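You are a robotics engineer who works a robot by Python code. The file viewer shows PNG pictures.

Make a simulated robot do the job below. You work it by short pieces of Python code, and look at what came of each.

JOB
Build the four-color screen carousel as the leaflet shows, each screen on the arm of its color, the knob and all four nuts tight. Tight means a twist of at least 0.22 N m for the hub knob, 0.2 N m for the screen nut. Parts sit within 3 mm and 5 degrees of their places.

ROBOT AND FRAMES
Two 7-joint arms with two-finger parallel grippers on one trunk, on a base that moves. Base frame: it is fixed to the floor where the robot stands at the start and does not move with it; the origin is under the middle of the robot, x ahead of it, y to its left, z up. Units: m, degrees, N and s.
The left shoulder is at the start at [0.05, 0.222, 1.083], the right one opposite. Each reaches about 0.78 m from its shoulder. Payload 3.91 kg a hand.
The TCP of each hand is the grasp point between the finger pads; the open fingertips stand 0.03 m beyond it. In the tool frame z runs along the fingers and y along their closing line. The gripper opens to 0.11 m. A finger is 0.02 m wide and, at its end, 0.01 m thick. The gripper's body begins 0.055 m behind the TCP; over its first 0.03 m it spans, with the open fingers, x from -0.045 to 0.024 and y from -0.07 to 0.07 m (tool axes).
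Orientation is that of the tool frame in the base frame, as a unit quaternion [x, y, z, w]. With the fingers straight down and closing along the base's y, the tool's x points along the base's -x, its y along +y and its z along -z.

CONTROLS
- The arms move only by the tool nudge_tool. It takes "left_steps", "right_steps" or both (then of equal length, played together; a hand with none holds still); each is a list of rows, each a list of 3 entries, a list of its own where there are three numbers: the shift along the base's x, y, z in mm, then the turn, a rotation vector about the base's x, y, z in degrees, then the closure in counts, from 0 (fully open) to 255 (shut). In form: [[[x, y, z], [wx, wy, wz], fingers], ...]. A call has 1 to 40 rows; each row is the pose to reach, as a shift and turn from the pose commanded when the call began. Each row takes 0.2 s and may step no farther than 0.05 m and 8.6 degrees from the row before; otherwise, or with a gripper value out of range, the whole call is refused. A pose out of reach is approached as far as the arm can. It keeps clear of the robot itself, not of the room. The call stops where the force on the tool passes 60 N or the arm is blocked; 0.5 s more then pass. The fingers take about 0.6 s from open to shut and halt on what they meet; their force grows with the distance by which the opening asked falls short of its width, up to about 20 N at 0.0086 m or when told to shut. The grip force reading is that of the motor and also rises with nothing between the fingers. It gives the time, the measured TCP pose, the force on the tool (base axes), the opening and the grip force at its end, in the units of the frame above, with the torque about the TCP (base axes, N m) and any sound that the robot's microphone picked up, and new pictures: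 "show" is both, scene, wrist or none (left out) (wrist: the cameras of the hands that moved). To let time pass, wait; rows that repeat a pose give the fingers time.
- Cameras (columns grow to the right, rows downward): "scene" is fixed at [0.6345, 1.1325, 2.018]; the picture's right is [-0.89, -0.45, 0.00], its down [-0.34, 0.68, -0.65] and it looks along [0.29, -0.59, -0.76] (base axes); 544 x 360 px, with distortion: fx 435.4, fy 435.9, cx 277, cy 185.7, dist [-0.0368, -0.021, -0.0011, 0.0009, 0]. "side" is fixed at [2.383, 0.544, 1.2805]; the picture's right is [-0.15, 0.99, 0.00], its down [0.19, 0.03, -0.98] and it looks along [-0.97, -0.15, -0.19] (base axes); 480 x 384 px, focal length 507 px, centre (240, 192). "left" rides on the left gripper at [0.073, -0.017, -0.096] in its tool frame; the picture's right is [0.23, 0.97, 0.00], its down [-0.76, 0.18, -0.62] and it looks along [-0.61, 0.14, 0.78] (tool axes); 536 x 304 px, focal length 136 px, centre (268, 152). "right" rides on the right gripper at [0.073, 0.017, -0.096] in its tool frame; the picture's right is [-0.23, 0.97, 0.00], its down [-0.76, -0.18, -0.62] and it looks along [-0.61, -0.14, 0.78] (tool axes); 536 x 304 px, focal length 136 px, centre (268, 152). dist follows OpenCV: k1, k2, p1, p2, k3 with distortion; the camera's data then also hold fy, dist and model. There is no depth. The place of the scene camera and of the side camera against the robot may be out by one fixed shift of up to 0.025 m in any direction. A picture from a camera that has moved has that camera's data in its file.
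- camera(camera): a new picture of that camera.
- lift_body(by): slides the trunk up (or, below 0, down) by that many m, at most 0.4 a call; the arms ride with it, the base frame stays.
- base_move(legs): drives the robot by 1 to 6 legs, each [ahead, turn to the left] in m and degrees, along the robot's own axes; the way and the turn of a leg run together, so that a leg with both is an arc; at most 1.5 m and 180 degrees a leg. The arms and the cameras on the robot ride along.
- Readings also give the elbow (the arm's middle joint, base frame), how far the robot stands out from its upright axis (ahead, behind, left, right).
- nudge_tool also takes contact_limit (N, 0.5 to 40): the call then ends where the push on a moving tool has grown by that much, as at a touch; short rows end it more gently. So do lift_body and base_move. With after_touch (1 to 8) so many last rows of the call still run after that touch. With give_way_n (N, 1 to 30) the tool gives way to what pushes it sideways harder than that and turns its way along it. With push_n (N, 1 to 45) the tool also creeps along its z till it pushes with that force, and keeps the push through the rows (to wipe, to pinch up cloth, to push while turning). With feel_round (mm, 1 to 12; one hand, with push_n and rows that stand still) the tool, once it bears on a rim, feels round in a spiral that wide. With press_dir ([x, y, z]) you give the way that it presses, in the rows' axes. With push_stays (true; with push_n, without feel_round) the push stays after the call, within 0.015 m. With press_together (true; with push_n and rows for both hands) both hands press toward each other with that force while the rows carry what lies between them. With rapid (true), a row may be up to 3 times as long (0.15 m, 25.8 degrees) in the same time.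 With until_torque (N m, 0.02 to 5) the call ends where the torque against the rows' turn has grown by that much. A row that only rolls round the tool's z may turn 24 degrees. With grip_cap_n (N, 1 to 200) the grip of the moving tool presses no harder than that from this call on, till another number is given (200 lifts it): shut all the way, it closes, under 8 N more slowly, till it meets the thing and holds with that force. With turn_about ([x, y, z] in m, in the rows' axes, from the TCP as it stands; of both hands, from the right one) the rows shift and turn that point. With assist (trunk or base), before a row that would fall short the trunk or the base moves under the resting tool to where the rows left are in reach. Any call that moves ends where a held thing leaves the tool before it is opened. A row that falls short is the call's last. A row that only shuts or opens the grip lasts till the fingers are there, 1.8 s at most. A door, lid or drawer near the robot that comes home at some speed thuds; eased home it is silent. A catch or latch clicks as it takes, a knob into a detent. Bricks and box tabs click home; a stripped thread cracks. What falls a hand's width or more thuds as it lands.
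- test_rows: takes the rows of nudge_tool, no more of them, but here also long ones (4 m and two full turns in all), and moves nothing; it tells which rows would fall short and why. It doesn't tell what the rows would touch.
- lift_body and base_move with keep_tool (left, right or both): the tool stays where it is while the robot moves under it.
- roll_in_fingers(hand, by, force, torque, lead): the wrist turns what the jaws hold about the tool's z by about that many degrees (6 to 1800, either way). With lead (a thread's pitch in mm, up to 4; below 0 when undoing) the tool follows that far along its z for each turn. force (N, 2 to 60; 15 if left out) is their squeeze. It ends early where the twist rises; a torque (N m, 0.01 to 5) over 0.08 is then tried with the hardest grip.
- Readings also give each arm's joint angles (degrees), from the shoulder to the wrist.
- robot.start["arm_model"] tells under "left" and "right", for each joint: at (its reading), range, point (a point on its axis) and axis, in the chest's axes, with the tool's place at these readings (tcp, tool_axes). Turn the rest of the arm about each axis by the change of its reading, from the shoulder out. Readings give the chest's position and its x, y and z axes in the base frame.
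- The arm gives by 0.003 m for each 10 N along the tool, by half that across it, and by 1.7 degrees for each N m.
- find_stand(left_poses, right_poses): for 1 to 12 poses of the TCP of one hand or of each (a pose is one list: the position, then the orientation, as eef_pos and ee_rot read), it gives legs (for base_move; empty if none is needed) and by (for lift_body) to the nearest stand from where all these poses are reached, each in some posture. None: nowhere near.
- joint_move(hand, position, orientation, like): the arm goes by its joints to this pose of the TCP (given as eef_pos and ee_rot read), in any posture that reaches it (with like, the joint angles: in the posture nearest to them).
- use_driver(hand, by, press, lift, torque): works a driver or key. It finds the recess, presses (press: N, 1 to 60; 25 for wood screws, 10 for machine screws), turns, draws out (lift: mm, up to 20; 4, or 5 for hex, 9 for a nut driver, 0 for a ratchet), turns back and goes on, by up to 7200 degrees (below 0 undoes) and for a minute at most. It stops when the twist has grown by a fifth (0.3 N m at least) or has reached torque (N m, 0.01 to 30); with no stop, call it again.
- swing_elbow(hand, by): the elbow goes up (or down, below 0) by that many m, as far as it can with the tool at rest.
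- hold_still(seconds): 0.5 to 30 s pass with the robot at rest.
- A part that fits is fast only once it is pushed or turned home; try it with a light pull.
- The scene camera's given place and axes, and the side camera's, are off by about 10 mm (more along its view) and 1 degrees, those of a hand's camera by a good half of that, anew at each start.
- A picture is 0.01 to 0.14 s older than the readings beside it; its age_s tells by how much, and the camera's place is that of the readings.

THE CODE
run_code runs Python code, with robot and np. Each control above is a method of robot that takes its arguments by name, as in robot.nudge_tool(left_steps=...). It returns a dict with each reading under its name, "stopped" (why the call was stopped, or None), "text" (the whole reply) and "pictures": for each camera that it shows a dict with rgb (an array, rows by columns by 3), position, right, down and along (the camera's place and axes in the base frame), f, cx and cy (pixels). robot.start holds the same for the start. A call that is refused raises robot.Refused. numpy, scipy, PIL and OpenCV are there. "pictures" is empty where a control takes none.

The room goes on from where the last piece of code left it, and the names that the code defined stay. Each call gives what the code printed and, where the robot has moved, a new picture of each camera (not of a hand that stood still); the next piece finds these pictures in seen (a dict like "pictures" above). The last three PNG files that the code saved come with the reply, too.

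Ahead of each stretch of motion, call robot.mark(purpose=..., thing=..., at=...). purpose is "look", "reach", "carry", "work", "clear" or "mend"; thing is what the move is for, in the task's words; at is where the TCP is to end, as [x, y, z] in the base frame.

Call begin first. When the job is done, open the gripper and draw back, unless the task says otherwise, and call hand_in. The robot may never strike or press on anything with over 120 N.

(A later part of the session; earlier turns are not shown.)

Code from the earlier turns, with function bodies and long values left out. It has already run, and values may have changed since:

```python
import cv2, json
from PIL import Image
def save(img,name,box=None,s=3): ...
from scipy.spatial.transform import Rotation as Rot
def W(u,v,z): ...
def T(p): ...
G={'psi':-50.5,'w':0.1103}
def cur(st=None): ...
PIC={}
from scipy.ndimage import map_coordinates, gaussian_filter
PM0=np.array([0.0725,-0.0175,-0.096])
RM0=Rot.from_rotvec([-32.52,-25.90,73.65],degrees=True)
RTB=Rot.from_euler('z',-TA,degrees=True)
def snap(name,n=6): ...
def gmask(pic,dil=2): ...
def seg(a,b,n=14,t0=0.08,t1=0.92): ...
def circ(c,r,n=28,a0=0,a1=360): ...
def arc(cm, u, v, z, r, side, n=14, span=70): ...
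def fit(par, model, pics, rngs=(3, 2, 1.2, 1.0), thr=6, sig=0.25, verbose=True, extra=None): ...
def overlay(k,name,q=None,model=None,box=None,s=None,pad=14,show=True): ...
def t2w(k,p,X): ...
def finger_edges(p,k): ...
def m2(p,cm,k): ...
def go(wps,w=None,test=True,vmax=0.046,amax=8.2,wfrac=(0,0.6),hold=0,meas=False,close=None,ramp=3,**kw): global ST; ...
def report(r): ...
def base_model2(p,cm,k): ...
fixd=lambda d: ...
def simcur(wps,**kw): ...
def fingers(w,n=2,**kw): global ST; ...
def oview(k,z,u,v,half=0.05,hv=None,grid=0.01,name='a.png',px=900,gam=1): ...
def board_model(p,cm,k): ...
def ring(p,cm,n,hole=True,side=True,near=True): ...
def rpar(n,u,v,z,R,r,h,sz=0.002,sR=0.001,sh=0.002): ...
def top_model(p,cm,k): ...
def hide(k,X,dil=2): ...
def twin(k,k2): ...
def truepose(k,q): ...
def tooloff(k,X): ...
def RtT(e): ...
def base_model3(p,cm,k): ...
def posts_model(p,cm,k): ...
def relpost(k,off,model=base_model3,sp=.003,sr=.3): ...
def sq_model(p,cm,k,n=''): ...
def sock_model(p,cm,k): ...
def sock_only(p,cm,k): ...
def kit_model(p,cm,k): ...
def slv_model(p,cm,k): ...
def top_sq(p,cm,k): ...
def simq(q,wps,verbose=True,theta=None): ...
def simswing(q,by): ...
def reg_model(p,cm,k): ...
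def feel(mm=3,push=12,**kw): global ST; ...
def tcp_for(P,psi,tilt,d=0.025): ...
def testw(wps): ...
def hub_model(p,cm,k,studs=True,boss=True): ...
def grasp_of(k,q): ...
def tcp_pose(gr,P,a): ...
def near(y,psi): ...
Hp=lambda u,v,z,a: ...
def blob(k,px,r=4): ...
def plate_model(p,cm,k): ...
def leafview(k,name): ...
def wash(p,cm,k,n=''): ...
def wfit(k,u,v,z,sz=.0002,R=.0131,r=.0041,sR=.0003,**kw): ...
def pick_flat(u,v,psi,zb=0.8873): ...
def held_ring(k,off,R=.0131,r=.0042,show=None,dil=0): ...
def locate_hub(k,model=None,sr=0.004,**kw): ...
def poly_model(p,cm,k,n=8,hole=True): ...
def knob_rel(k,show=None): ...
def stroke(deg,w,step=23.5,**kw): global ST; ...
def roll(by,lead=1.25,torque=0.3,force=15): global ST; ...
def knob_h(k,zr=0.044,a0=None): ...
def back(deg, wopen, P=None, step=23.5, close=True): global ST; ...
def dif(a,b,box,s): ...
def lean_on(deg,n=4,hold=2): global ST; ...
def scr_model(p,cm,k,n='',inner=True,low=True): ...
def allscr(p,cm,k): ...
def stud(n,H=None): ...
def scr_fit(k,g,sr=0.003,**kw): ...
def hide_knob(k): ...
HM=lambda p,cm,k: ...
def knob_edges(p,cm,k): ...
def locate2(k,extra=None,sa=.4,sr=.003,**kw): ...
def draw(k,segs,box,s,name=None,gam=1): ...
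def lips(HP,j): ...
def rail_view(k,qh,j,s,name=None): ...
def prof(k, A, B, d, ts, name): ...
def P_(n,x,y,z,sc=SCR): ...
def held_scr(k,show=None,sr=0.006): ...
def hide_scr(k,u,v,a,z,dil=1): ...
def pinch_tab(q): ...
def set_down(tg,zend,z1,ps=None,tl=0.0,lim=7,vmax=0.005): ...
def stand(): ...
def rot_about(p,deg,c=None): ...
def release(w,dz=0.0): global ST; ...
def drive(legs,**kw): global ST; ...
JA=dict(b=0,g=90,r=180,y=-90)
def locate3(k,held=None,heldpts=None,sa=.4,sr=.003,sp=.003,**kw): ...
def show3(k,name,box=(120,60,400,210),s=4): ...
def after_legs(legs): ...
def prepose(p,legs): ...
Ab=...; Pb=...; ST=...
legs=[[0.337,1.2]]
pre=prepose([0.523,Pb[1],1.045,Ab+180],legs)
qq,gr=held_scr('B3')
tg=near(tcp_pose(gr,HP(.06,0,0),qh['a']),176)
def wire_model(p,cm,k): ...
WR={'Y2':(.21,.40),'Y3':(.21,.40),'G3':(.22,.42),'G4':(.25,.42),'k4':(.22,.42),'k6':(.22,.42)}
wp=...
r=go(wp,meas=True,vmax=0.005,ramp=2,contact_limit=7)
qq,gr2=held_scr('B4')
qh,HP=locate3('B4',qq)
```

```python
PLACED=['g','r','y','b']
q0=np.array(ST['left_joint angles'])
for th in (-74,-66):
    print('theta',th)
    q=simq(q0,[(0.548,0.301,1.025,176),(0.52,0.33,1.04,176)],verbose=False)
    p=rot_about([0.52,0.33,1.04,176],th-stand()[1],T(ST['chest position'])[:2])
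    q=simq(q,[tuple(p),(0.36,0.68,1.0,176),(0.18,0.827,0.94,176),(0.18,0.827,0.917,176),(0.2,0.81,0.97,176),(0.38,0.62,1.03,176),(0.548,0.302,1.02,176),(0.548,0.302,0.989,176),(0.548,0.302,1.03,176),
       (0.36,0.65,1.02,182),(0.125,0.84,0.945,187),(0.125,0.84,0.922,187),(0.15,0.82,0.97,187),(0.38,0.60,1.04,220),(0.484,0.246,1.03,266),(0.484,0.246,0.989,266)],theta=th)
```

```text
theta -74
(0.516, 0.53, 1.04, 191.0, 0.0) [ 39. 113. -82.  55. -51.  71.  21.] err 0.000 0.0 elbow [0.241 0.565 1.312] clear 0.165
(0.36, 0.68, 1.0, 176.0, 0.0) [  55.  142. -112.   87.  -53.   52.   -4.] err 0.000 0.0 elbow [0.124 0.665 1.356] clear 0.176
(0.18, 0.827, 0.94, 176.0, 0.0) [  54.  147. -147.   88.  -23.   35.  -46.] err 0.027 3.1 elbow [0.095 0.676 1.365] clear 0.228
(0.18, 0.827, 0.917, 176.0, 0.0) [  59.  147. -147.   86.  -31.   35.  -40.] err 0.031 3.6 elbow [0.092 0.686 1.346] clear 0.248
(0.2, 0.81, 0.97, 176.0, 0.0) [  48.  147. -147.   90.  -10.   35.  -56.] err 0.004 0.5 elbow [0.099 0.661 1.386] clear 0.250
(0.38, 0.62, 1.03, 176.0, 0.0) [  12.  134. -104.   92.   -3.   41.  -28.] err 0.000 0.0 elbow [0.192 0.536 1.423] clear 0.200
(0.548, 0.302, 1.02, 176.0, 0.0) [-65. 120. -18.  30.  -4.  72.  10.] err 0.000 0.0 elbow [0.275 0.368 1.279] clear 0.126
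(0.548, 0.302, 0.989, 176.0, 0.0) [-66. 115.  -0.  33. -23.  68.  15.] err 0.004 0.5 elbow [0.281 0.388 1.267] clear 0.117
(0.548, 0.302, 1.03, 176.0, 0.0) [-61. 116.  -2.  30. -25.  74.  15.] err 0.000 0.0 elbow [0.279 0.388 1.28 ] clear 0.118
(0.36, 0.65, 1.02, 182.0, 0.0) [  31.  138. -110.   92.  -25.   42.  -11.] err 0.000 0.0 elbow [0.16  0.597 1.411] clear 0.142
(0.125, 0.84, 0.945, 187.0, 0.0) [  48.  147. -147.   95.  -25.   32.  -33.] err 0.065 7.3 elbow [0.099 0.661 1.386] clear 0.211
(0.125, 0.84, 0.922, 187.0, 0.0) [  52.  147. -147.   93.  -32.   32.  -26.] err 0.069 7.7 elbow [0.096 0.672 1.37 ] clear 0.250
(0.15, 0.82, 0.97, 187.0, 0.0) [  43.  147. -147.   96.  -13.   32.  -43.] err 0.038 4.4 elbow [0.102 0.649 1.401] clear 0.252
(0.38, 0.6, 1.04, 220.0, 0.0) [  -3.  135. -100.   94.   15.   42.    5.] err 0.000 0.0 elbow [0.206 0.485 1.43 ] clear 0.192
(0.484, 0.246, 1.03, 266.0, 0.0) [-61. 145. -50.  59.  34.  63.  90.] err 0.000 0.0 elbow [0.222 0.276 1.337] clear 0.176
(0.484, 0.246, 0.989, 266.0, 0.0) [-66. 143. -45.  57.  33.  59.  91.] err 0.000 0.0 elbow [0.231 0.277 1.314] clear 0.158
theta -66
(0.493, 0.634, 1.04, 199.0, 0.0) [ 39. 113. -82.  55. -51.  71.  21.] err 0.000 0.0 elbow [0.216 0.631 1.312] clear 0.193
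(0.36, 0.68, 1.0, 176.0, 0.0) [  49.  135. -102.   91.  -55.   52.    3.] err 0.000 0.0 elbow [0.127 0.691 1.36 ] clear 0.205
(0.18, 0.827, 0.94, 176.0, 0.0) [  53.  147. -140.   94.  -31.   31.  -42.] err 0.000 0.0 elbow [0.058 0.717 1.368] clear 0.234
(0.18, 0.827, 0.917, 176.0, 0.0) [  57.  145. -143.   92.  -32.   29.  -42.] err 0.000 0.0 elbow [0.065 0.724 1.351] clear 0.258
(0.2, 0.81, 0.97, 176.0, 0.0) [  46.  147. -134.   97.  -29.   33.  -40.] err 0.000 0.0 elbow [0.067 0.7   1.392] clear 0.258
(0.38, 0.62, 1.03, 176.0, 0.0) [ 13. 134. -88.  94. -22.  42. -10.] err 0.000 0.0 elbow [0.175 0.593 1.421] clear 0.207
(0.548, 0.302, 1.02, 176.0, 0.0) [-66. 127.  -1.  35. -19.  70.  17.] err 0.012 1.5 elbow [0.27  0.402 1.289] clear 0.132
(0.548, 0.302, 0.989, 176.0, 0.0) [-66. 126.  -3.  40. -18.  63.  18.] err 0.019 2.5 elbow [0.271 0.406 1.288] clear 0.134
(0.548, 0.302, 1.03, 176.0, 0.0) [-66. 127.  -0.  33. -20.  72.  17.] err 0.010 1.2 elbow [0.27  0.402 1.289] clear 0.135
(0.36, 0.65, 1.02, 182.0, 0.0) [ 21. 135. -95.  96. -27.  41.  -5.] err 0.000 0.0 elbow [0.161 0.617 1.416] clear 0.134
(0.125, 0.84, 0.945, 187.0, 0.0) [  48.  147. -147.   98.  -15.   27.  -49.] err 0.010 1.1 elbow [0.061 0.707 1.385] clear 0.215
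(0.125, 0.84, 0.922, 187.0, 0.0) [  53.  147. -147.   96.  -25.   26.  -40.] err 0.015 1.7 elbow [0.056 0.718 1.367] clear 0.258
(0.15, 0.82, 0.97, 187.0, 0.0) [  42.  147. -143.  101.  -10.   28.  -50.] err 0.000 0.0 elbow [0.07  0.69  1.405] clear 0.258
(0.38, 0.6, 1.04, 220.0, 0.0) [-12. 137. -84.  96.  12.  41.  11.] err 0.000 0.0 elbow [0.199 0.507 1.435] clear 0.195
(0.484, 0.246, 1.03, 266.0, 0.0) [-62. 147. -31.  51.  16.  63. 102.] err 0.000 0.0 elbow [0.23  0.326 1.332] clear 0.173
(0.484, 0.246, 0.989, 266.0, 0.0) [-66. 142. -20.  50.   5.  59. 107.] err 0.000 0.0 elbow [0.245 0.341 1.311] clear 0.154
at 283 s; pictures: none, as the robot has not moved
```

```python
CC=T(ST['chest position'])[:2]
def seqsim(q,steps,th,verbose=True):
    for s in steps:
        if s[0]=='turn': th=s[1];print('-- turn to',th)
        elif s[0]=='swing': q=simswing(q,s[1])
        else: q=simq(q,[s],verbose,theta=th)
    return q,th
def pp(p,th_from,th_to): return tuple(rot_about(p,th_from-th_to,CC))
Sb,Sy,Sg,Sr=[tuple(stud(n)[0][:2]) for n in 'bygr']
steps=[(*Sb,1.025,176),pp((0.18,0.827,1.04,176),-89,-35),('turn',-35)]
q,th=seqsim(q0,steps,-89)
steps=[(*Sb,1.025,176),(0.50,0.31,1.045,160),('turn',-38),(0.18,0.827,0.94,196),(0.18,0.827,0.917,196),(0.18,0.827,0.96,196),pp((*Sb,1.04,176),-38,-80),('turn',-80),(*Sb,1.02,176),(*Sb,0.989,176),(*Sb,1.03,176),(0.50,0.33,1.045,160),('turn',-35),(0.125,0.84,0.945,187),(0.125,0.84,0.922,187),(0.125,0.84,0.96,187),pp((*Sy,1.045,86),-35,-72),('turn',-72),(*Sy,1.02,86),(*Sy,0.989,86),(*Sy,1.04,86),('turn',-50.5),(0.25,0.85,1.0,160),(0.104,0.99,0.945,187),(0.104,0.99,0.922,187),(0.104,0.99,0.97,187)]
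print();q,th=seqsim(q0,steps,-89)
```

```text
(0.548, 0.302, 1.025, 176.0, 0.0) [ 37. 100. -73.  36. -56.  78.  18.] err 0.000 0.0 elbow [0.279 0.392 1.266] clear 0.110
(0.339, 0.318, 1.04, 122.0, 0.0) [ 44. 138. -82. 112. -65.  56.   0.] err 0.000 0.0 elbow [0.196 0.515 1.386] clear 0.137
-- turn to -35

(0.548, 0.302, 1.025, 176.0, 0.0) [ 37. 100. -73.  36. -56.  78.  18.] err 0.000 0.0 elbow [0.279 0.392 1.266] clear 0.110
(0.5, 0.31, 1.045, 160.0, 0.0) [ 40. 115. -78.  63. -55.  70.  12.] err 0.000 0.0 elbow [0.259 0.443 1.322] clear 0.135
-- turn to -38
(0.18, 0.827, 0.94, 196.0, 0.0) [ 39. 127. -98. 108. -67.  36.  21.] err 0.000 0.0 elbow [0.005 0.822 1.36 ] clear 0.311
(0.18, 0.827, 0.917, 196.0, 0.0) [  39.  124. -101.  106.  -68.   32.   22.] err 0.000 0.0 elbow [0.019 0.824 1.347] clear 0.311
(0.18, 0.827, 0.96, 196.0, 0.0) [ 39. 130. -96. 109. -66.  39.  20.] err 0.000 0.0 elbow [-0.007  0.82   1.37 ] clear 0.311
(0.423, 0.859, 1.04, 218.0, 0.0) [  44.   84.  -32.   34. -102.   93.   24.] err 0.000 0.0 elbow [0.149 0.769 1.217] clear 0.273
-- turn to -80
(0.548, 0.302, 1.02, 176.0, 0.0) [ 39.  84. -33.  35. -97.  90.  24.] err 0.000 0.0 elbow [0.284 0.42  1.214] clear 0.075
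(0.548, 0.302, 0.989, 176.0, 0.0) [ 35.  83. -34.  33. -94.  85.  23.] err 0.000 0.0 elbow [0.284 0.415 1.203] clear 0.066
(0.548, 0.302, 1.03, 176.0, 0.0) [ 41.  85. -33.  35. -99.  91.  24.] err 0.000 0.0 elbow [0.285 0.42  1.216] clear 0.072
(0.5, 0.33, 1.045, 160.0, 0.0) [ 29. 108. -58.  64. -63.  74.  17.] err 0.000 0.0 elbow [0.266 0.483 1.306] clear 0.108
-- turn to -35
(0.125, 0.84, 0.945, 187.0, 0.0) [  37.  132. -101.  115.  -68.   31.    9.] err 0.000 0.0 elbow [-0.029  0.827  1.379] clear 0.320
(0.125, 0.84, 0.922, 187.0, 0.0) [  36.  127. -103.  113.  -70.   27.   11.] err 0.000 0.0 elbow [-0.013  0.831  1.365] clear 0.320
(0.125, 0.84, 0.96, 187.0, 0.0) [ 37. 134. -99. 116. -67.  33.   8.] err 0.000 0.0 elbow [-0.04   0.824  1.387] clear 0.320
(0.441, 0.717, 1.045, 123.0, 0.0) [  52.   74.  -34.   57. -109.  100.  -46.] err 0.000 0.0 elbow [0.158 0.754 1.191] clear 0.264
-- turn to -72
(0.484, 0.246, 1.02, 86.0, 0.0) [  48.   74.  -34.   57. -107.   96.  -45.] err 0.000 0.0 elbow [0.28  0.449 1.185] clear 0.050
(0.484, 0.246, 0.989, 86.0, 0.0) [  44.   73.  -35.   56. -106.   92.  -46.] err 0.000 0.0 elbow [0.279 0.449 1.176] clear 0.042
(0.484, 0.246, 1.04, 86.0, 0.0) [  51.   74.  -34.   57. -108.   99.  -45.] err 0.000 0.0 elbow [0.281 0.447 1.19 ] clear 0.049
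-- turn to -50.5
(0.25, 0.85, 1.0, 160.0, 0.0) [  46.  136. -106.   91.  -49.   49.  -36.] err 0.000 0.0 elbow [0.037 0.775 1.37 ] clear 0.171
(0.104, 0.99, 0.945, 187.0, 0.0) [  68.  144. -133.   70.  -43.   50.  -42.] err 0.000 0.0 elbow [-0.035  0.808  1.31 ] clear 0.280
(0.104, 0.99, 0.922, 187.0, 0.0) [  71.  143. -136.   69.  -44.   48.  -42.] err 0.000 0.0 elbow [-0.032  0.812  1.294] clear 0.280
(0.104, 0.99, 0.97, 187.0, 0.0) [  64.  146. -130.   72.  -42.   52.  -42.] err 0.000 0.0 elbow [-0.039  0.803  1.327] clear 0.280
at 283 s; pictures: none, as the robot has not moved
```

```python
steps=[(*Sb,1.025,176),(0.53,0.31,1.045,170),('turn',-40),(0.30,0.86,1.0,200),(0.18,0.827,0.94,196),(0.18,0.827,0.917,196),(0.18,0.827,0.96,196),pp((*Sb,1.04,176),-40,-89),('turn',-89),(*Sb,1.02,176),(*Sb,0.989,176),(*Sb,1.03,176),(0.53,0.31,1.045,160),('turn',-36),(0.125,0.84,0.945,187),(0.125,0.84,0.922,187),(0.125,0.84,0.96,187),pp((*Sy,1.045,86),-36,-89),('turn',-89),(*Sy,1.02,86),(*Sy,0.989,86),(*Sy,1.04,86),('turn',-50.5),(0.25,0.87,1.0,160),(0.104,0.99,0.945,187),(0.104,0.99,0.922,187),(0.104,0.99,0.97,187)]
q,th=seqsim(q0,steps,-89)
print('no swing');_=seqsim(q,[(0.30,0.75,1.03,210),(0.45,0.5,1.04,250),(*Sg,1.02,266),(*Sg,0.989,266)],-50.5)
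print('swing');_=seqsim(q,[('swing',-0.13),(0.30,0.75,1.03,210),(0.45,0.5,1.04,250),(*Sg,1.02,266),(*Sg,0.989,266)],-50.5)
```

```text
(0.548, 0.302, 1.025, 176.0, 0.0) [ 37. 100. -73.  36. -56.  78.  18.] err 0.000 0.0 elbow [0.279 0.392 1.266] clear 0.110
(0.53, 0.31, 1.045, 170.0, 0.0) [ 38. 109. -76.  48. -54.  75.  16.] err 0.000 0.0 elbow [0.27  0.419 1.298] clear 0.141
-- turn to -40
(0.3, 0.86, 1.0, 200.0, 0.0) [ 41. 119. -84.  80. -57.  59.  13.] err 0.000 0.0 elbow [0.052 0.814 1.331] clear 0.304
(0.18, 0.827, 0.94, 196.0, 0.0) [  40.  129. -102.  108.  -65.   34.   18.] err 0.000 0.0 elbow [0.01  0.815 1.363] clear 0.305
(0.18, 0.827, 0.917, 196.0, 0.0) [  41.  125. -105.  106.  -66.   31.   19.] err 0.000 0.0 elbow [0.024 0.817 1.35 ] clear 0.305
(0.18, 0.827, 0.96, 196.0, 0.0) [ 40. 132. -99. 109. -64.  37.  17.] err 0.000 0.0 elbow [-0.002  0.812  1.373] clear 0.305
(0.364, 0.937, 1.04, 225.0, 0.0) [ 35. 101. -69.  35. -57.  80.  18.] err 0.000 0.0 elbow [0.118 0.792 1.271] clear 0.293
-- turn to -89
(0.548, 0.302, 1.02, 176.0, 0.0) [ 36. 100. -73.  35. -54.  77.  17.] err 0.000 0.0 elbow [0.279 0.39  1.265] clear 0.116
(0.548, 0.302, 0.989, 176.0, 0.0) [ 36.  97. -79.  34. -50.  73.  16.] err 0.000 0.0 elbow [0.28  0.383 1.251] clear 0.104
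(0.548, 0.302, 1.03, 176.0, 0.0) [ 37. 101. -72.  36. -56.  78.  18.] err 0.000 0.0 elbow [0.278 0.393 1.268] clear 0.112
(0.53, 0.31, 1.045, 160.0, 0.0) [ 39. 109. -76.  48. -55.  75.   6.] err 0.000 0.0 elbow [0.27  0.42  1.297] clear 0.127
-- turn to -36
(0.125, 0.84, 0.945, 187.0, 0.0) [  40.  133. -103.  115.  -70.   32.    9.] err 0.000 0.0 elbow [-0.035  0.828  1.375] clear 0.317
(0.125, 0.84, 0.922, 187.0, 0.0) [  40.  129. -106.  113.  -72.   29.   11.] err 0.000 0.0 elbow [-0.019  0.832  1.362] clear 0.317
(0.125, 0.84, 0.96, 187.0, 0.0) [  41.  135. -102.  116.  -69.   35.    8.] err 0.000 0.0 elbow [-0.045  0.825  1.383] clear 0.317
(0.332, 0.893, 1.045, 139.0, 0.0) [ 45. 109. -70.  64. -68.  76. -50.] err 0.000 0.0 elbow [0.057 0.83  1.296] clear 0.317
-- turn to -89
(0.484, 0.246, 1.02, 86.0, 0.0) [ 46. 108. -74.  64. -66.  72. -50.] err 0.000 0.0 elbow [0.271 0.424 1.289] clear 0.135
(0.484, 0.246, 0.989, 86.0, 0.0) [ 46. 106. -79.  63. -65.  68. -51.] err 0.000 0.0 elbow [0.274 0.417 1.28 ] clear 0.127
(0.484, 0.246, 1.04, 86.0, 0.0) [ 46. 109. -71.  65. -68.  76. -50.] err 0.000 0.0 elbow [0.269 0.428 1.294] clear 0.134
-- turn to -50.5
(0.25, 0.87, 1.0, 160.0, 0.0) [  55.  137. -106.   86.  -56.   55.  -35.] err 0.000 0.0 elbow [0.021 0.79  1.347] clear 0.264
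(0.104, 0.99, 0.945, 187.0, 0.0) [  71.  147. -130.   70.  -51.   53.  -39.] err 0.000 0.0 elbow [-0.05  0.81  1.3 ] clear 0.280
(0.104, 0.99, 0.922, 187.0, 0.0) [  75.  146. -133.   69.  -52.   51.  -39.] err 0.000 0.0 elbow [-0.046  0.813  1.284] clear 0.280
(0.104, 0.99, 0.97, 187.0, 0.0) [  66.  147. -129.   72.  -45.   53.  -41.] err 0.000 0.0 elbow [-0.045  0.804  1.323] clear 0.280
no swing
(0.3, 0.75, 1.03, 210.0, 0.0) [ 20. 135. -85. 100. -37.  43.  23.] err 0.000 0.0 elbow [0.094 0.714 1.419] clear 0.280
(0.45, 0.5, 1.04, 250.0, 0.0) [-35. 133. -24.  76. -23.  53.  86.] err 0.000 0.0 elbow [0.216 0.561 1.387] clear 0.199
(0.493, 0.366, 1.02, 266.0, 0.0) [-65. 145.  -6.  47. -10.  64. 106.] err 0.000 0.0 elbow [0.241 0.455 1.32 ] clear 0.166
(0.493, 0.366, 0.989, 266.0, 0.0) [-66. 142.   0.  51. -17.  59. 109.] err 0.006 0.7 elbow [0.246 0.466 1.311] clear 0.157
swing
limit
swing [  66.  147. -129.   72.  -45.   53.  -41.] 0.0
(0.3, 0.75, 1.03, 210.0, 0.0) [ 20. 135. -85. 100. -37.  43.  23.] err 0.000 0.0 elbow [0.094 0.714 1.419] clear 0.280
(0.45, 0.5, 1.04, 250.0, 0.0) [-35. 133. -24.  76. -23.  53.  86.] err 0.000 0.0 elbow [0.216 0.561 1.387] clear 0.199
(0.493, 0.366, 1.02, 266.0, 0.0) [-65. 145.  -6.  47. -10.  64. 106.] err 0.000 0.0 elbow [0.241 0.455 1.32 ] clear 0.166
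(0.493, 0.366, 0.989, 266.0, 0.0) [-66. 142.   0.  51. -17.  59. 109.] err 0.006 0.7 elbow [0.246 0.466 1.311] clear 0.157
at 283 s; pictures: none, as the robot has not moved
```

```python
def turn_to(th): drive([[0,round(th-stand()[1],1)]])
def leave(thing,w,ret,wopen):
    c=cur();robot.mark(purpose='clear',thing=thing,at=list(W(ret[0],ret[1],ret[2])))
    release(w);c=cur()
    return go([(c[0],c[1],c[2]+0.03,c[3]),ret],w=wopen,wfrac=(.6,1))
r=leave('blue screen',0.048,(0.533,0.31,1.045,170),0.042)
snap('B5')
robot.mark(purpose='reach',thing='washer',at=list(W(0.18,0.827,0.917)))
turn_to(-40)
wp=[(0.26,0.86,0.99,200),(0.18,0.827,0.938,196)];_=simcur(wp)
r=go(wp)
snap('A0');save(PIC['A0']['rgb'],'a.png',s=2.5)
wq=wfit('A0',0.18,0.827,0.8903);overlay('A0','b.png',pad=25)
```

```text
t 283.2 pose [0.5472 0.3018 0.9817] [175.92  -0.11  -0.04] F [-0.5  1.3 -0.5] M [-0.01  0.03 -0.02] open 0.0478 grip 0.1
   q [36.7, 96.5, -80.5, 33.8, -49.3, 71.9, 16.0] elbow [0.281 0.384 1.246] chest z 1.2345
   > left_mean force: [-0.13, -0.22, 0.2]
t 284.4 pose [0.5336 0.3095 1.0446] [170.21  -0.     0.  ] F [-1.1 -0.4 -1.1] M [-0.044 -0.008  0.02 ] open 0.0417 grip 0.2
   q [36.8, 107.3, -74.1, 45.7, -54.2, 76.1, 15.2] elbow [0.271 0.412 1.295] chest z 1.2346
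   err mm [ 0.6 -0.5 -0.4] rows 4
t 287.1 pose [0.3525 0.9268 1.0451] [218.88   0.11  -0.  ] F [ 0.1 -0.3 -0.1] M [-0.02  0.01  0.02] open 0.0417 grip 0.1
   q [36.8, 107.2, -74.0, 45.6, -54.1, 76.1, 15.2] elbow [0.102 0.801 1.292] chest z 1.2346
   stand (array([-0.2398,  0.4158]), -40.400000000000006)
(0.26, 0.86, 0.99, 200.0, 0.0) [ 42. 125. -91.  89. -57.  52.  13.] err 0.000 0.0 elbow [0.03  0.814 1.348] clear 0.303
(0.18, 0.827, 0.938, 196.0, 0.0) [  40.  129. -103.  108.  -64.   34.   17.] err 0.000 0.0 elbow [0.013 0.813 1.363] clear 0.304
t 288.9 pose [0.1781 0.827  0.9365] [196.18   0.18   0.27] F [-0.6 -0.6 -1.1] M [ 0.004 -0.022 -0.02 ] open 0.0417 grip 0.1
   q [39.8, 128.9, -102.6, 107.9, -63.9, 33.2, 17.2] elbow [0.014 0.814 1.363] chest z 1.2335
   err mm [-1.9  0.  -1.5] rows 7
u=0.1792(0.0002)  v=0.8272(0.0001)  z=0.8903(0.0002)  R=0.0133(0.0001)  r=0.0039(0.0001)
   A0 n 42 / 42 med|e| 0.08
at 289 s; pictures: scene, right, left, side, a.png, b.png
```

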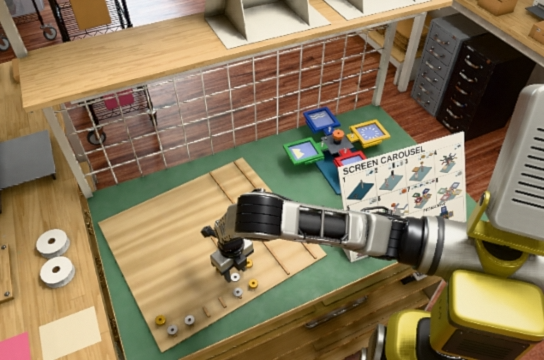

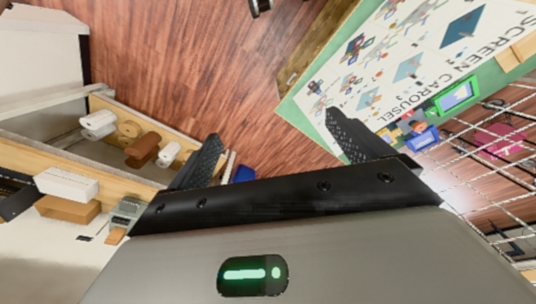

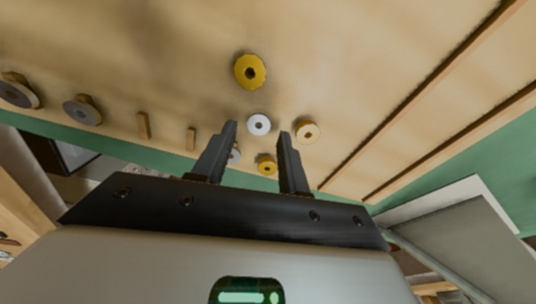

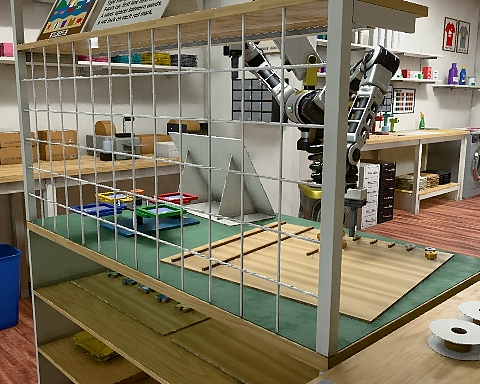

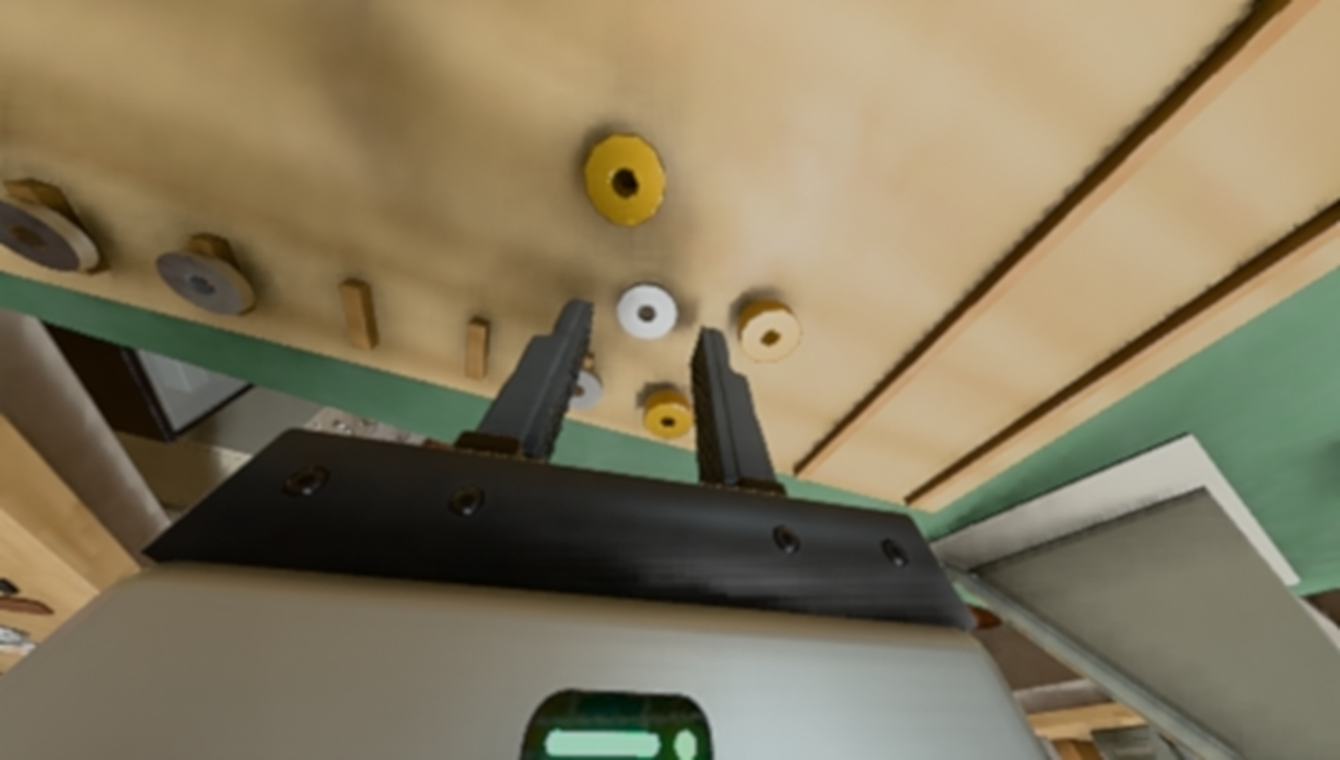

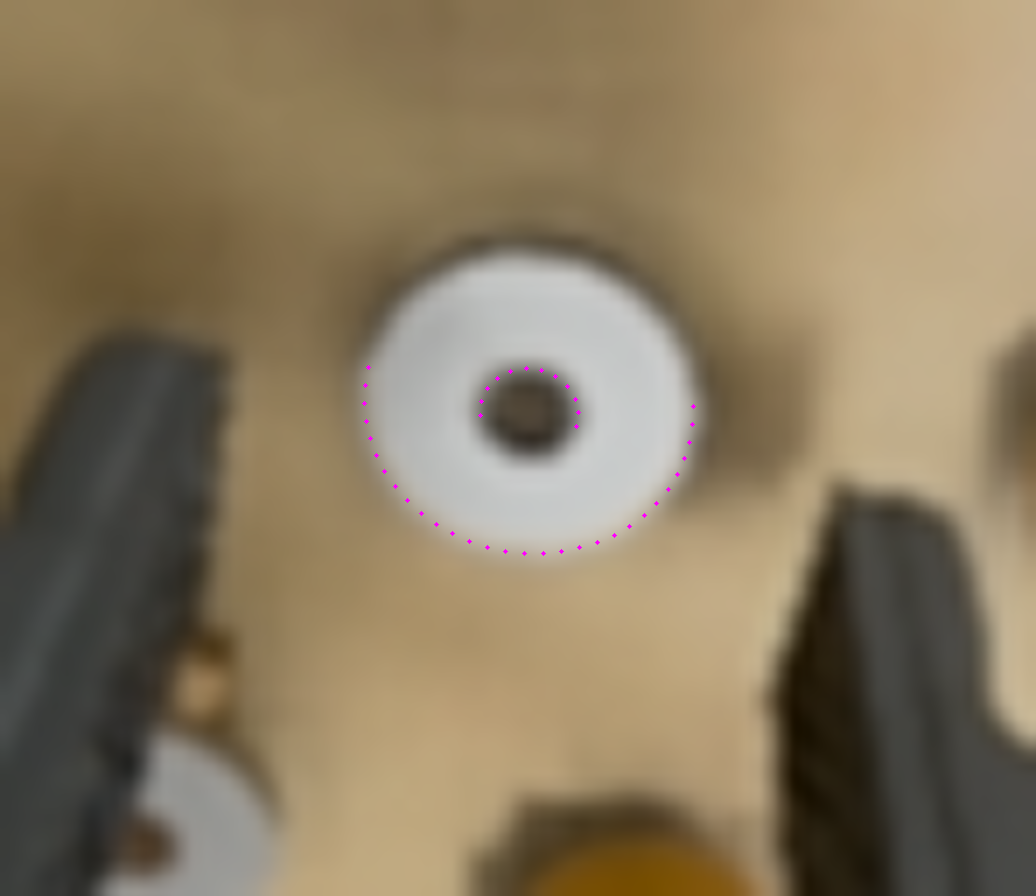

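```python
r=go([(wq['u'],wq['v'],0.926,196),(wq['u'],wq['v'],0.9168,196)],vmax=0.007,meas=True,ramp=2.5,w=0.036,wfrac=(0,.4),hold=1)
fz=ST['left_force'][2];print('Fz',fz)
snap('A1');w1=wfit('A1',wq['u'],wq['v'],0.8903,sz=.001,R=.0132,sR=.0001);print(tooloff('A1',[w1['u'],w1['v'],w1['z']]))
if abs(cur()[2]-0.917)<.0012 or fz>1.5:
    fingers(0.0);G['cmd']=cur()
    snap('A2');off,im=held_ring('A2',[0,0,.027]);print(off);Image.fromarray(im).save('a.png')
```

```text
t 290.2 pose [0.1814 0.8273 0.919 ] [195.82  -0.11  -0.02] F [-0.5  0.9  0. ] M [-0.007 -0.056 -0.02 ] open 0.0362 grip 0.0
   q [39.2, 125.5, -104.3, 106.3, -65.0, 30.2, 18.3] elbow [0.026 0.813 1.351] chest z 1.2335
   err mm [2.2 0.  2.2] rows 6
Fz 0.0
u=0.1799(0.0005)  v=0.8269(0.0002)  z=0.8912(0.0008)  R=0.0133(0.0001)  r=0.0040(0.0001)
   A1 n 42 / 42 med|e| 0.12 
[-0.0016 -0.0001  0.0278]
at 290 s; pictures: scene, left, side
```

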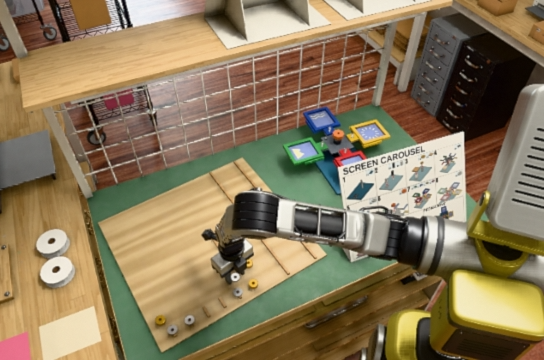

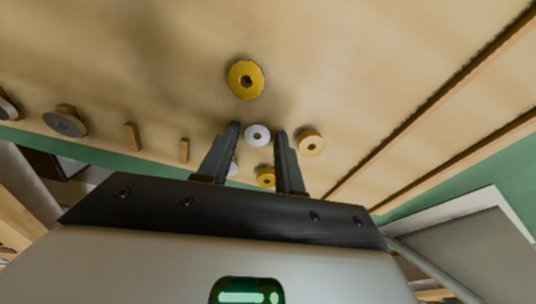

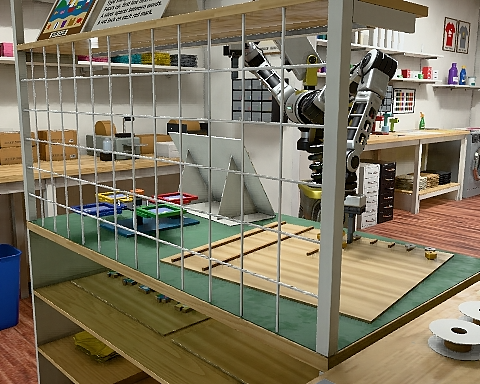

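```python
for k in ['A0','A1','B5','B4','B3','Y3','Y0','R3','R2','R0','G5','G4','G3','G0','k4','k5']:
    p=PIC[k];R_=Rot.from_quat(p['q']);d=np.array(p['position'])-p['tcp']-R_.apply(PM0)
    Rc=Rot.from_matrix(np.stack([p['right'],p['down'],p['along']],1));dr=(Rc*(R_*RM0).inv()).as_rotvec(degrees=True)
    print(k,(RTB.apply(d)*1000).round(1),RTB.apply(dr).round(2),p.get('age_s'))
r_=robot.camera(camera='left');print(r_['text'][:600]);print({k:v for k,v in r_['pictures']['left'].items() if k!='rgb'})
```

```text
A0 [ 2.6 -0.8 -0.8] [-0.15 -0.2  -0.04] 0.089
A1 [ 0.9 -1.4 -1.3] [ 0.11 -0.27 -0.18] 0.085
B5 [ 3.5 -1.1 -0.1] [ 0.11 -0.11 -0.07] 0.102
B4 [ 0.6 -0.9  1.4] [-0.16 -0.28 -0.03] 0.108
B3 [ 0.8 -2.  -0.6] [-0.1  -0.17  0.03] 0.102
Y3 [ 1.4 -1.3 -0.7] [-0.1  -0.04  0.07] 0.095
Y0 [ 1.9 -1.3  0.4] [-0.01  0.16 -0.11] 0.11
R3 [ 0.7  0.3 -0.3] [0.13 0.05 0.01] 0.09
R2 [ 1.2 -1.2 -0.4] [ 0.27  0.09 -0.1 ] 0.096
R0 [ 1.7 -1.5 -0.3] [-0.03 -0.03 -0.04] 0.078
G5 [ 2.4  0.5 -0.6] [-0.03 -0.02 -0.23] 0.078
G4 [ 1.2 -0.4 -1.5] [ 0.02 -0.17 -0.14] 0.096
G3 [ 2.  -1.8 -0.9] [ 0.11 -0.02 -0.15] 0.103
G0 [ 0.7 -0.9 -0.4] [-0.04  0.07  0.02] 0.11
k4 [ 1.4  1.  -0.3] [ 0.29 -0.03 -0.14] 0.108
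k5 [ 1.7 -0.7 -1. ] [ 0.25  0.14 -0.03] 0.077
taken
{'position': array([1.105 , 0.5948, 1.0138]), 'right': array([-0.1504, -0.9886, -0.0009]), 'down': array([-0.7768,  0.1175,  0.6187]), 'along': array([-0.6116,  0.0937, -0.7856]), 'f': 135.5, 'cx': 268.0, 'cy': 152.0, 'age_s': 0.085}
at 290 s; pictures: none, as the robot has not moved
```

```python
c=cur()
r=go([(w1['u'],w1['v'],c[2]-0.0018,196)],vmax=0.003,meas=True,ramp=1,close=0.0);G['cmd']=cur()
snap('A2');off,im=held_ring('A2',[0,0,.027]);print(off);Image.fromarray(im).save('a.png')
```

```text
t 291.2 pose [0.1805 0.8263 0.9158] [195.82  -0.11  -0.02] F [ 1.1 -0.1  0.1] M [ 0.002  0.014 -0.01 ] open 0.0248 grip 19.8
   q [39.0, 125.3, -104.6, 106.5, -65.2, 29.7, 18.6] elbow [0.028 0.814 1.35 ] chest z 1.2335
   > left_mean force: [0.19, 0.16, 0.26]
   err mm [ 0.6 -0.6 -1.4] rows 3
u=0.1796(0.0002)  v=0.8261(0.0001)  z=0.8888(0.0002)  R=0.0131(0.0001)  r=0.0042(0.0001)
   A2h n 29 / 42 med|e| 0.07 
[-0.0009  0.      0.027 ]
at 291 s; pictures: scene, left, side, a.png
```

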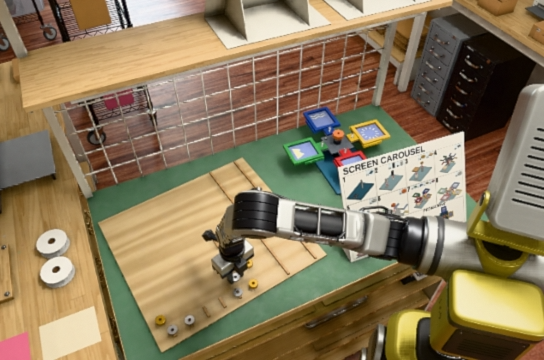

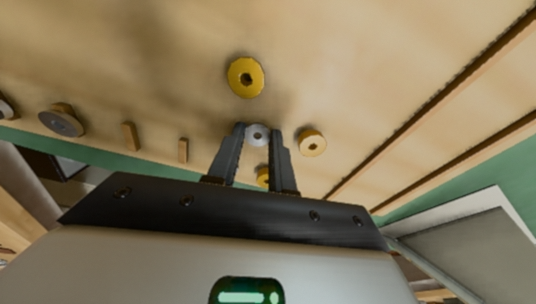

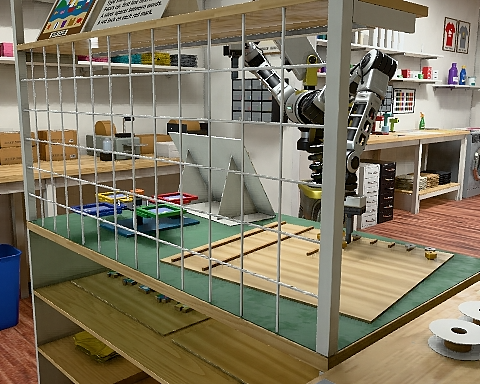

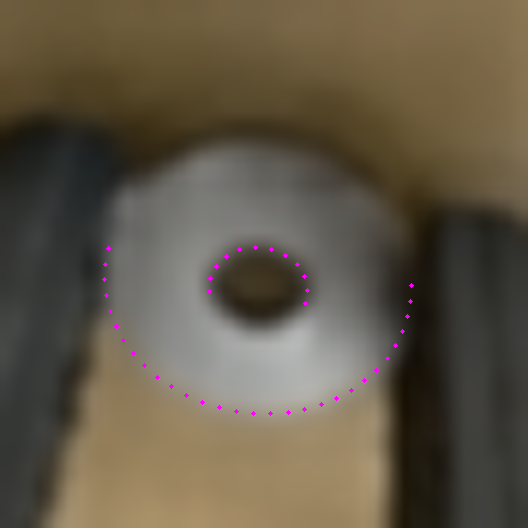

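```python
def carry_to(n,psi,z,th,thing,zend,lift=0.03):
    P,A=stud(n);robot.mark(purpose='carry',thing=thing,at=list(W(P[0],P[1],zend)))
    legs=[[0,round(th-stand()[1],1)]];pre=prepose([P[0],P[1],z,psi],legs);c=cur()
    mid=c[:4]+(pre-c[:4])*np.array([.4,.4,.75,.4])
    wp=[(c[0],c[1],c[2]+lift,c[3]),tuple(mid),tuple(pre)];qs=simcur(wp,verbose=False);simq(qs,[(P[0],P[1],z,psi),(P[0],P[1],zend,psi)],theta=th)
    r=go(wp)
    if r is None or r['stopped']: return False
    drive(legs);return not ST['stopped']
def ringpts(k,R,z0,z1): return t2w(k,{},np.array([[R*np.cos(a),R*np.sin(a),z] for a in np.linspace(0,6.28,16) for z in (z0,z1)]))
def stud_top(HP,n,z=.024): return HP(*Rot.from_euler('z',JA[n],degrees=True).apply([.06,0,z]))
def aim_washer(k,n,zo=.027):
    snap(k);off,im=held_ring(k,[0,0,zo]);qh,HP=locate3(k,heldpts=ringpts(k,.0145,zo,zo+.003),sp=.005,rngs=(5,4,3,2,1.2,1),verbose=False);show3(k,'a.png',box=(110,20,400,210))
    S=stud_top(HP,n);print('hub',np.round([qh['u'],qh['v'],qh['z'],qh['a'],qh['rx'],qh['ry']],4),'held',off.round(4),'stud in tool',tooloff(k,S).round(4));return off,S,qh,HP
if carry_to('b',176,1.025,-89,'washer',0.989):
    off,S,qh,HP=aim_washer('A3','b')
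```

```text
(0.548, 0.302, 1.025, 176.0, 0.0) [ 35. 101. -72.  37. -54.  77.  18.] err 0.000 0.0 elbow [0.279 0.394 1.268] clear 0.118
(0.548, 0.302, 0.989, 176.0, 0.0) [ 36.  98. -79.  35. -50.  73.  16.] err 0.000 0.0 elbow [0.281 0.385 1.252] clear 0.105
t 293.3 pose [0.3667 0.9322 1.0233] [224.61   0.09  -0.35] F [-0.3 -0.5  0.5] M [ 0.02 -0.01 -0.03] open 0.0248 grip 19.9
   q [32.4, 100.6, -70.0, 35.8, -54.2, 77.3, 17.8] elbow [0.122 0.788 1.266] chest z 1.233
   err mm [-0.5  0.5 -1.7] rows 8
t 296.1 pose [0.5502 0.3078 1.0232] [176.28   0.25  -0.03] F [-0.4  0.3 -0.6] M [ 0.022  0.004 -0.01 ] open 0.0248 grip 19.9
   q [32.6, 100.5, -70.3, 35.3, -53.7, 77.4, 17.3] elbow [0.28  0.394 1.268] chest z 1.233
   stand (array([-0.2368,  0.4147]), -88.7)
u=0.5483(0.0002)  v=0.3080(0.0001)  z=0.9963(0.0002)  R=0.0132(0.0001)  r=0.0047(0.0001)
   A3h n 29 / 42 med|e| 0.11 
hub [ 0.4897  0.3069  0.9514 -4.0931  0.001   0.0057] held [-0.0018 -0.      0.0269] stud in tool [0.     0.0053 0.0482]
at 296 s; pictures: scene, right, left, side, a.png
```

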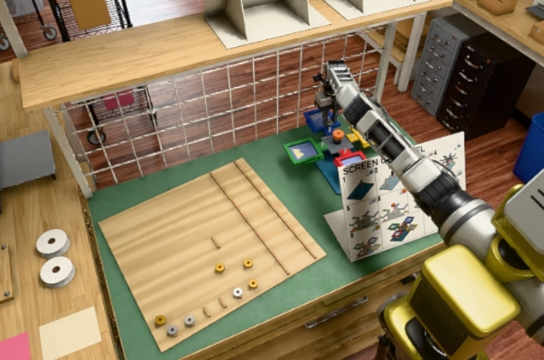

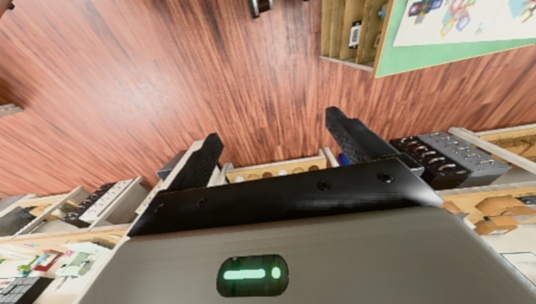

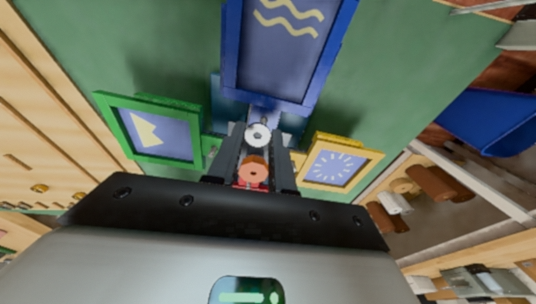

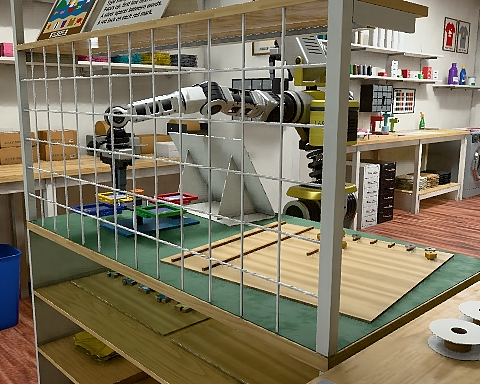

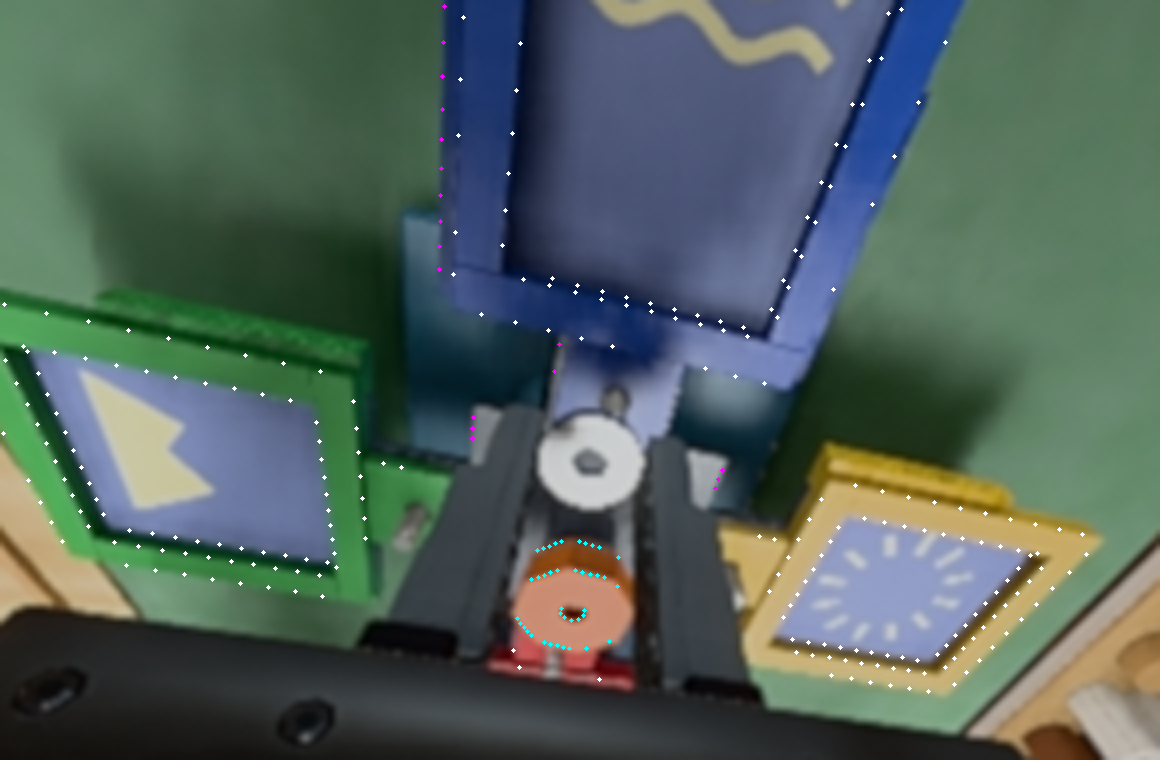

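```python
def lin_pic(k,k2,g=2.2):
    f={a:b for a,b in PIC[k].items() if a in('tcp','q','w','rgb')};f['rgbf']=255*(PIC[k]['rgbf']/255)**g;f['sm']=gaussian_filter(f['rgbf'],(0.5,0.5,0));f['mask']=gmask(f,0);PIC[k2]=f
def wash2(p,cm,k): return [arc(cm,p['u'],p['v'],p['z'],p['R'],1,24,80),arc(cm,p['u'],p['v'],p['z'],p['R'],-1,14,50),circ((p['u'],p['v'],p['z']),p['r'],16)]
def held2(k,zo=.027,x0=-.001,R=.013):
    lin_pic(k,k+'l');f=t2w(k,{},[x0,0,zo])
    w=fit(dict(u=(f[0],.002),v=(f[1],.002),z=(f[2],.0001),R=(R,.0005),r=(.0042,.0004)),wash2,[k+'l'],rngs=(1.5,1.2,1),thr=4)
    return tooloff(k,[w['u'],w['v'],w['z']]),overlay(k+'l',None,box=(236,112,280,156),s=14)
o2,i2=held2('A2');o3,i3=held2('A3');print(o2,o3);Image.fromarray(np.hstack([i2,i3])).save('a.png')
```

```text
u=0.1798(0.0001)  v=0.8261(0.0001)  z=0.8888(0.0001)  R=0.0132(0.0001)  r=0.0044(0.0001)
   A2l n 46 / 54 med|e| 0.08 
u=0.5493(0.0001)  v=0.3079(0.0001)  z=0.9962(0.0001)  R=0.0136(0.0001)  r=0.0043(0.0001)
   A3l n 46 / 54 med|e| 0.15 
[-0.0008  0.      0.027 ] [-0.0008  0.      0.027 ]
at 296 s; pictures: a.png
```

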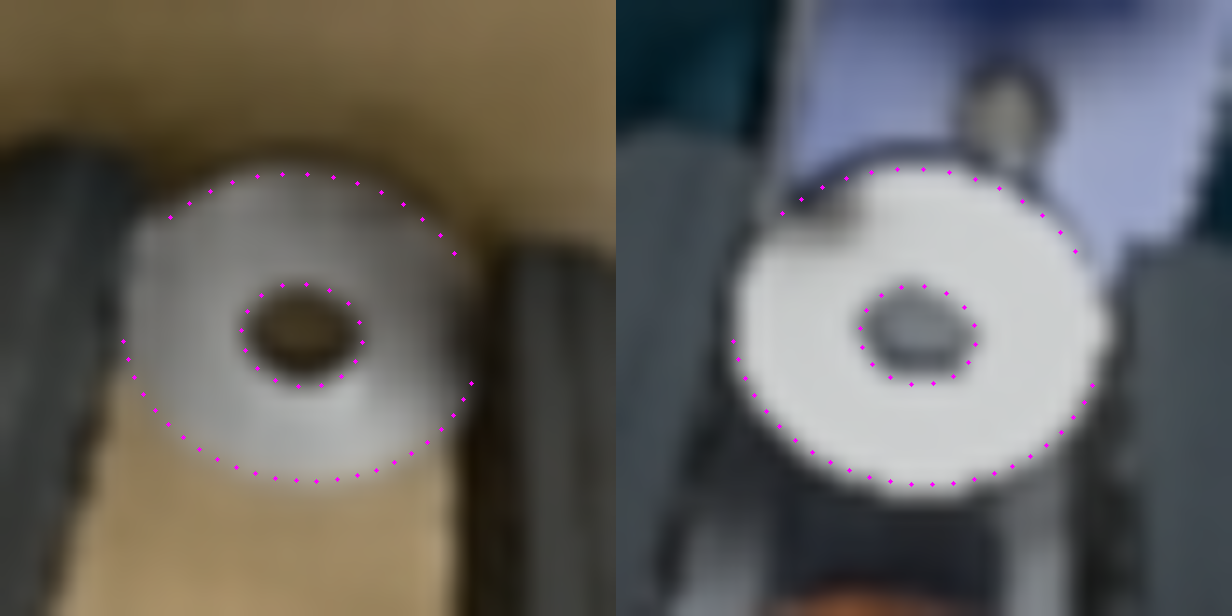

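```python
def put_on(S,off,psi,zend,zclear,lim=6,vmax=0.005):
    o=RtT([psi,0,0]).apply(off);tx,ty=S[0]-o[0],S[1]-o[1];print('aim',round(tx,4),round(ty,4),round(zend,4))
    return go([(tx,ty,zclear+.004,psi),(tx,ty,zclear,psi),(tx,ty,zend,psi)],meas=True,vmax=vmax,ramp=2,contact_limit=lim)
def check_washer(k,n):
    snap(k);o,im=held2(k);qh,HP=locate3(k,heldpts=ringpts(k,.0145,.027,.03),verbose=False)
    print('seat in tool',tooloff(k,stud_top(HP,n,.009)).round(4),'washer',o.round(4));save(PIC[k]['rgb'],'a.png',box=(200,80,320,180),s=8)
r=put_on(S,o3,176,S[2]-.018+.030-.0004,S[2]+.030+.003)
check_washer('A4','b')
```

```text
aim 0.5504 0.3025 0.9866
t 298.2 pose [0.5484 0.3017 0.9889] [176.03  -0.11  -0.04] F [-0.6 -0.4  0.1] M [ 0.026 -0.018  0.   ] open 0.0248 grip 20.3
   q [32.0, 96.6, -74.6, 33.1, -50.1, 73.4, 16.0] elbow [0.28  0.382 1.249] chest z 1.233
   err mm [-2.  -0.9  2.3] rows 9
u=0.5477(0.0001)  v=0.3017(0.0001)  z=0.9619(0.0001)  R=0.0136(0.0001)  r=0.0043(0.0001)
   A4l n 42 / 54 med|e| 0.13 
seat in tool [-0.0008 -0.      0.0273] washer [-0.0007  0.0001  0.027 ]
at 298 s; pictures: scene, left, side, a.png
```

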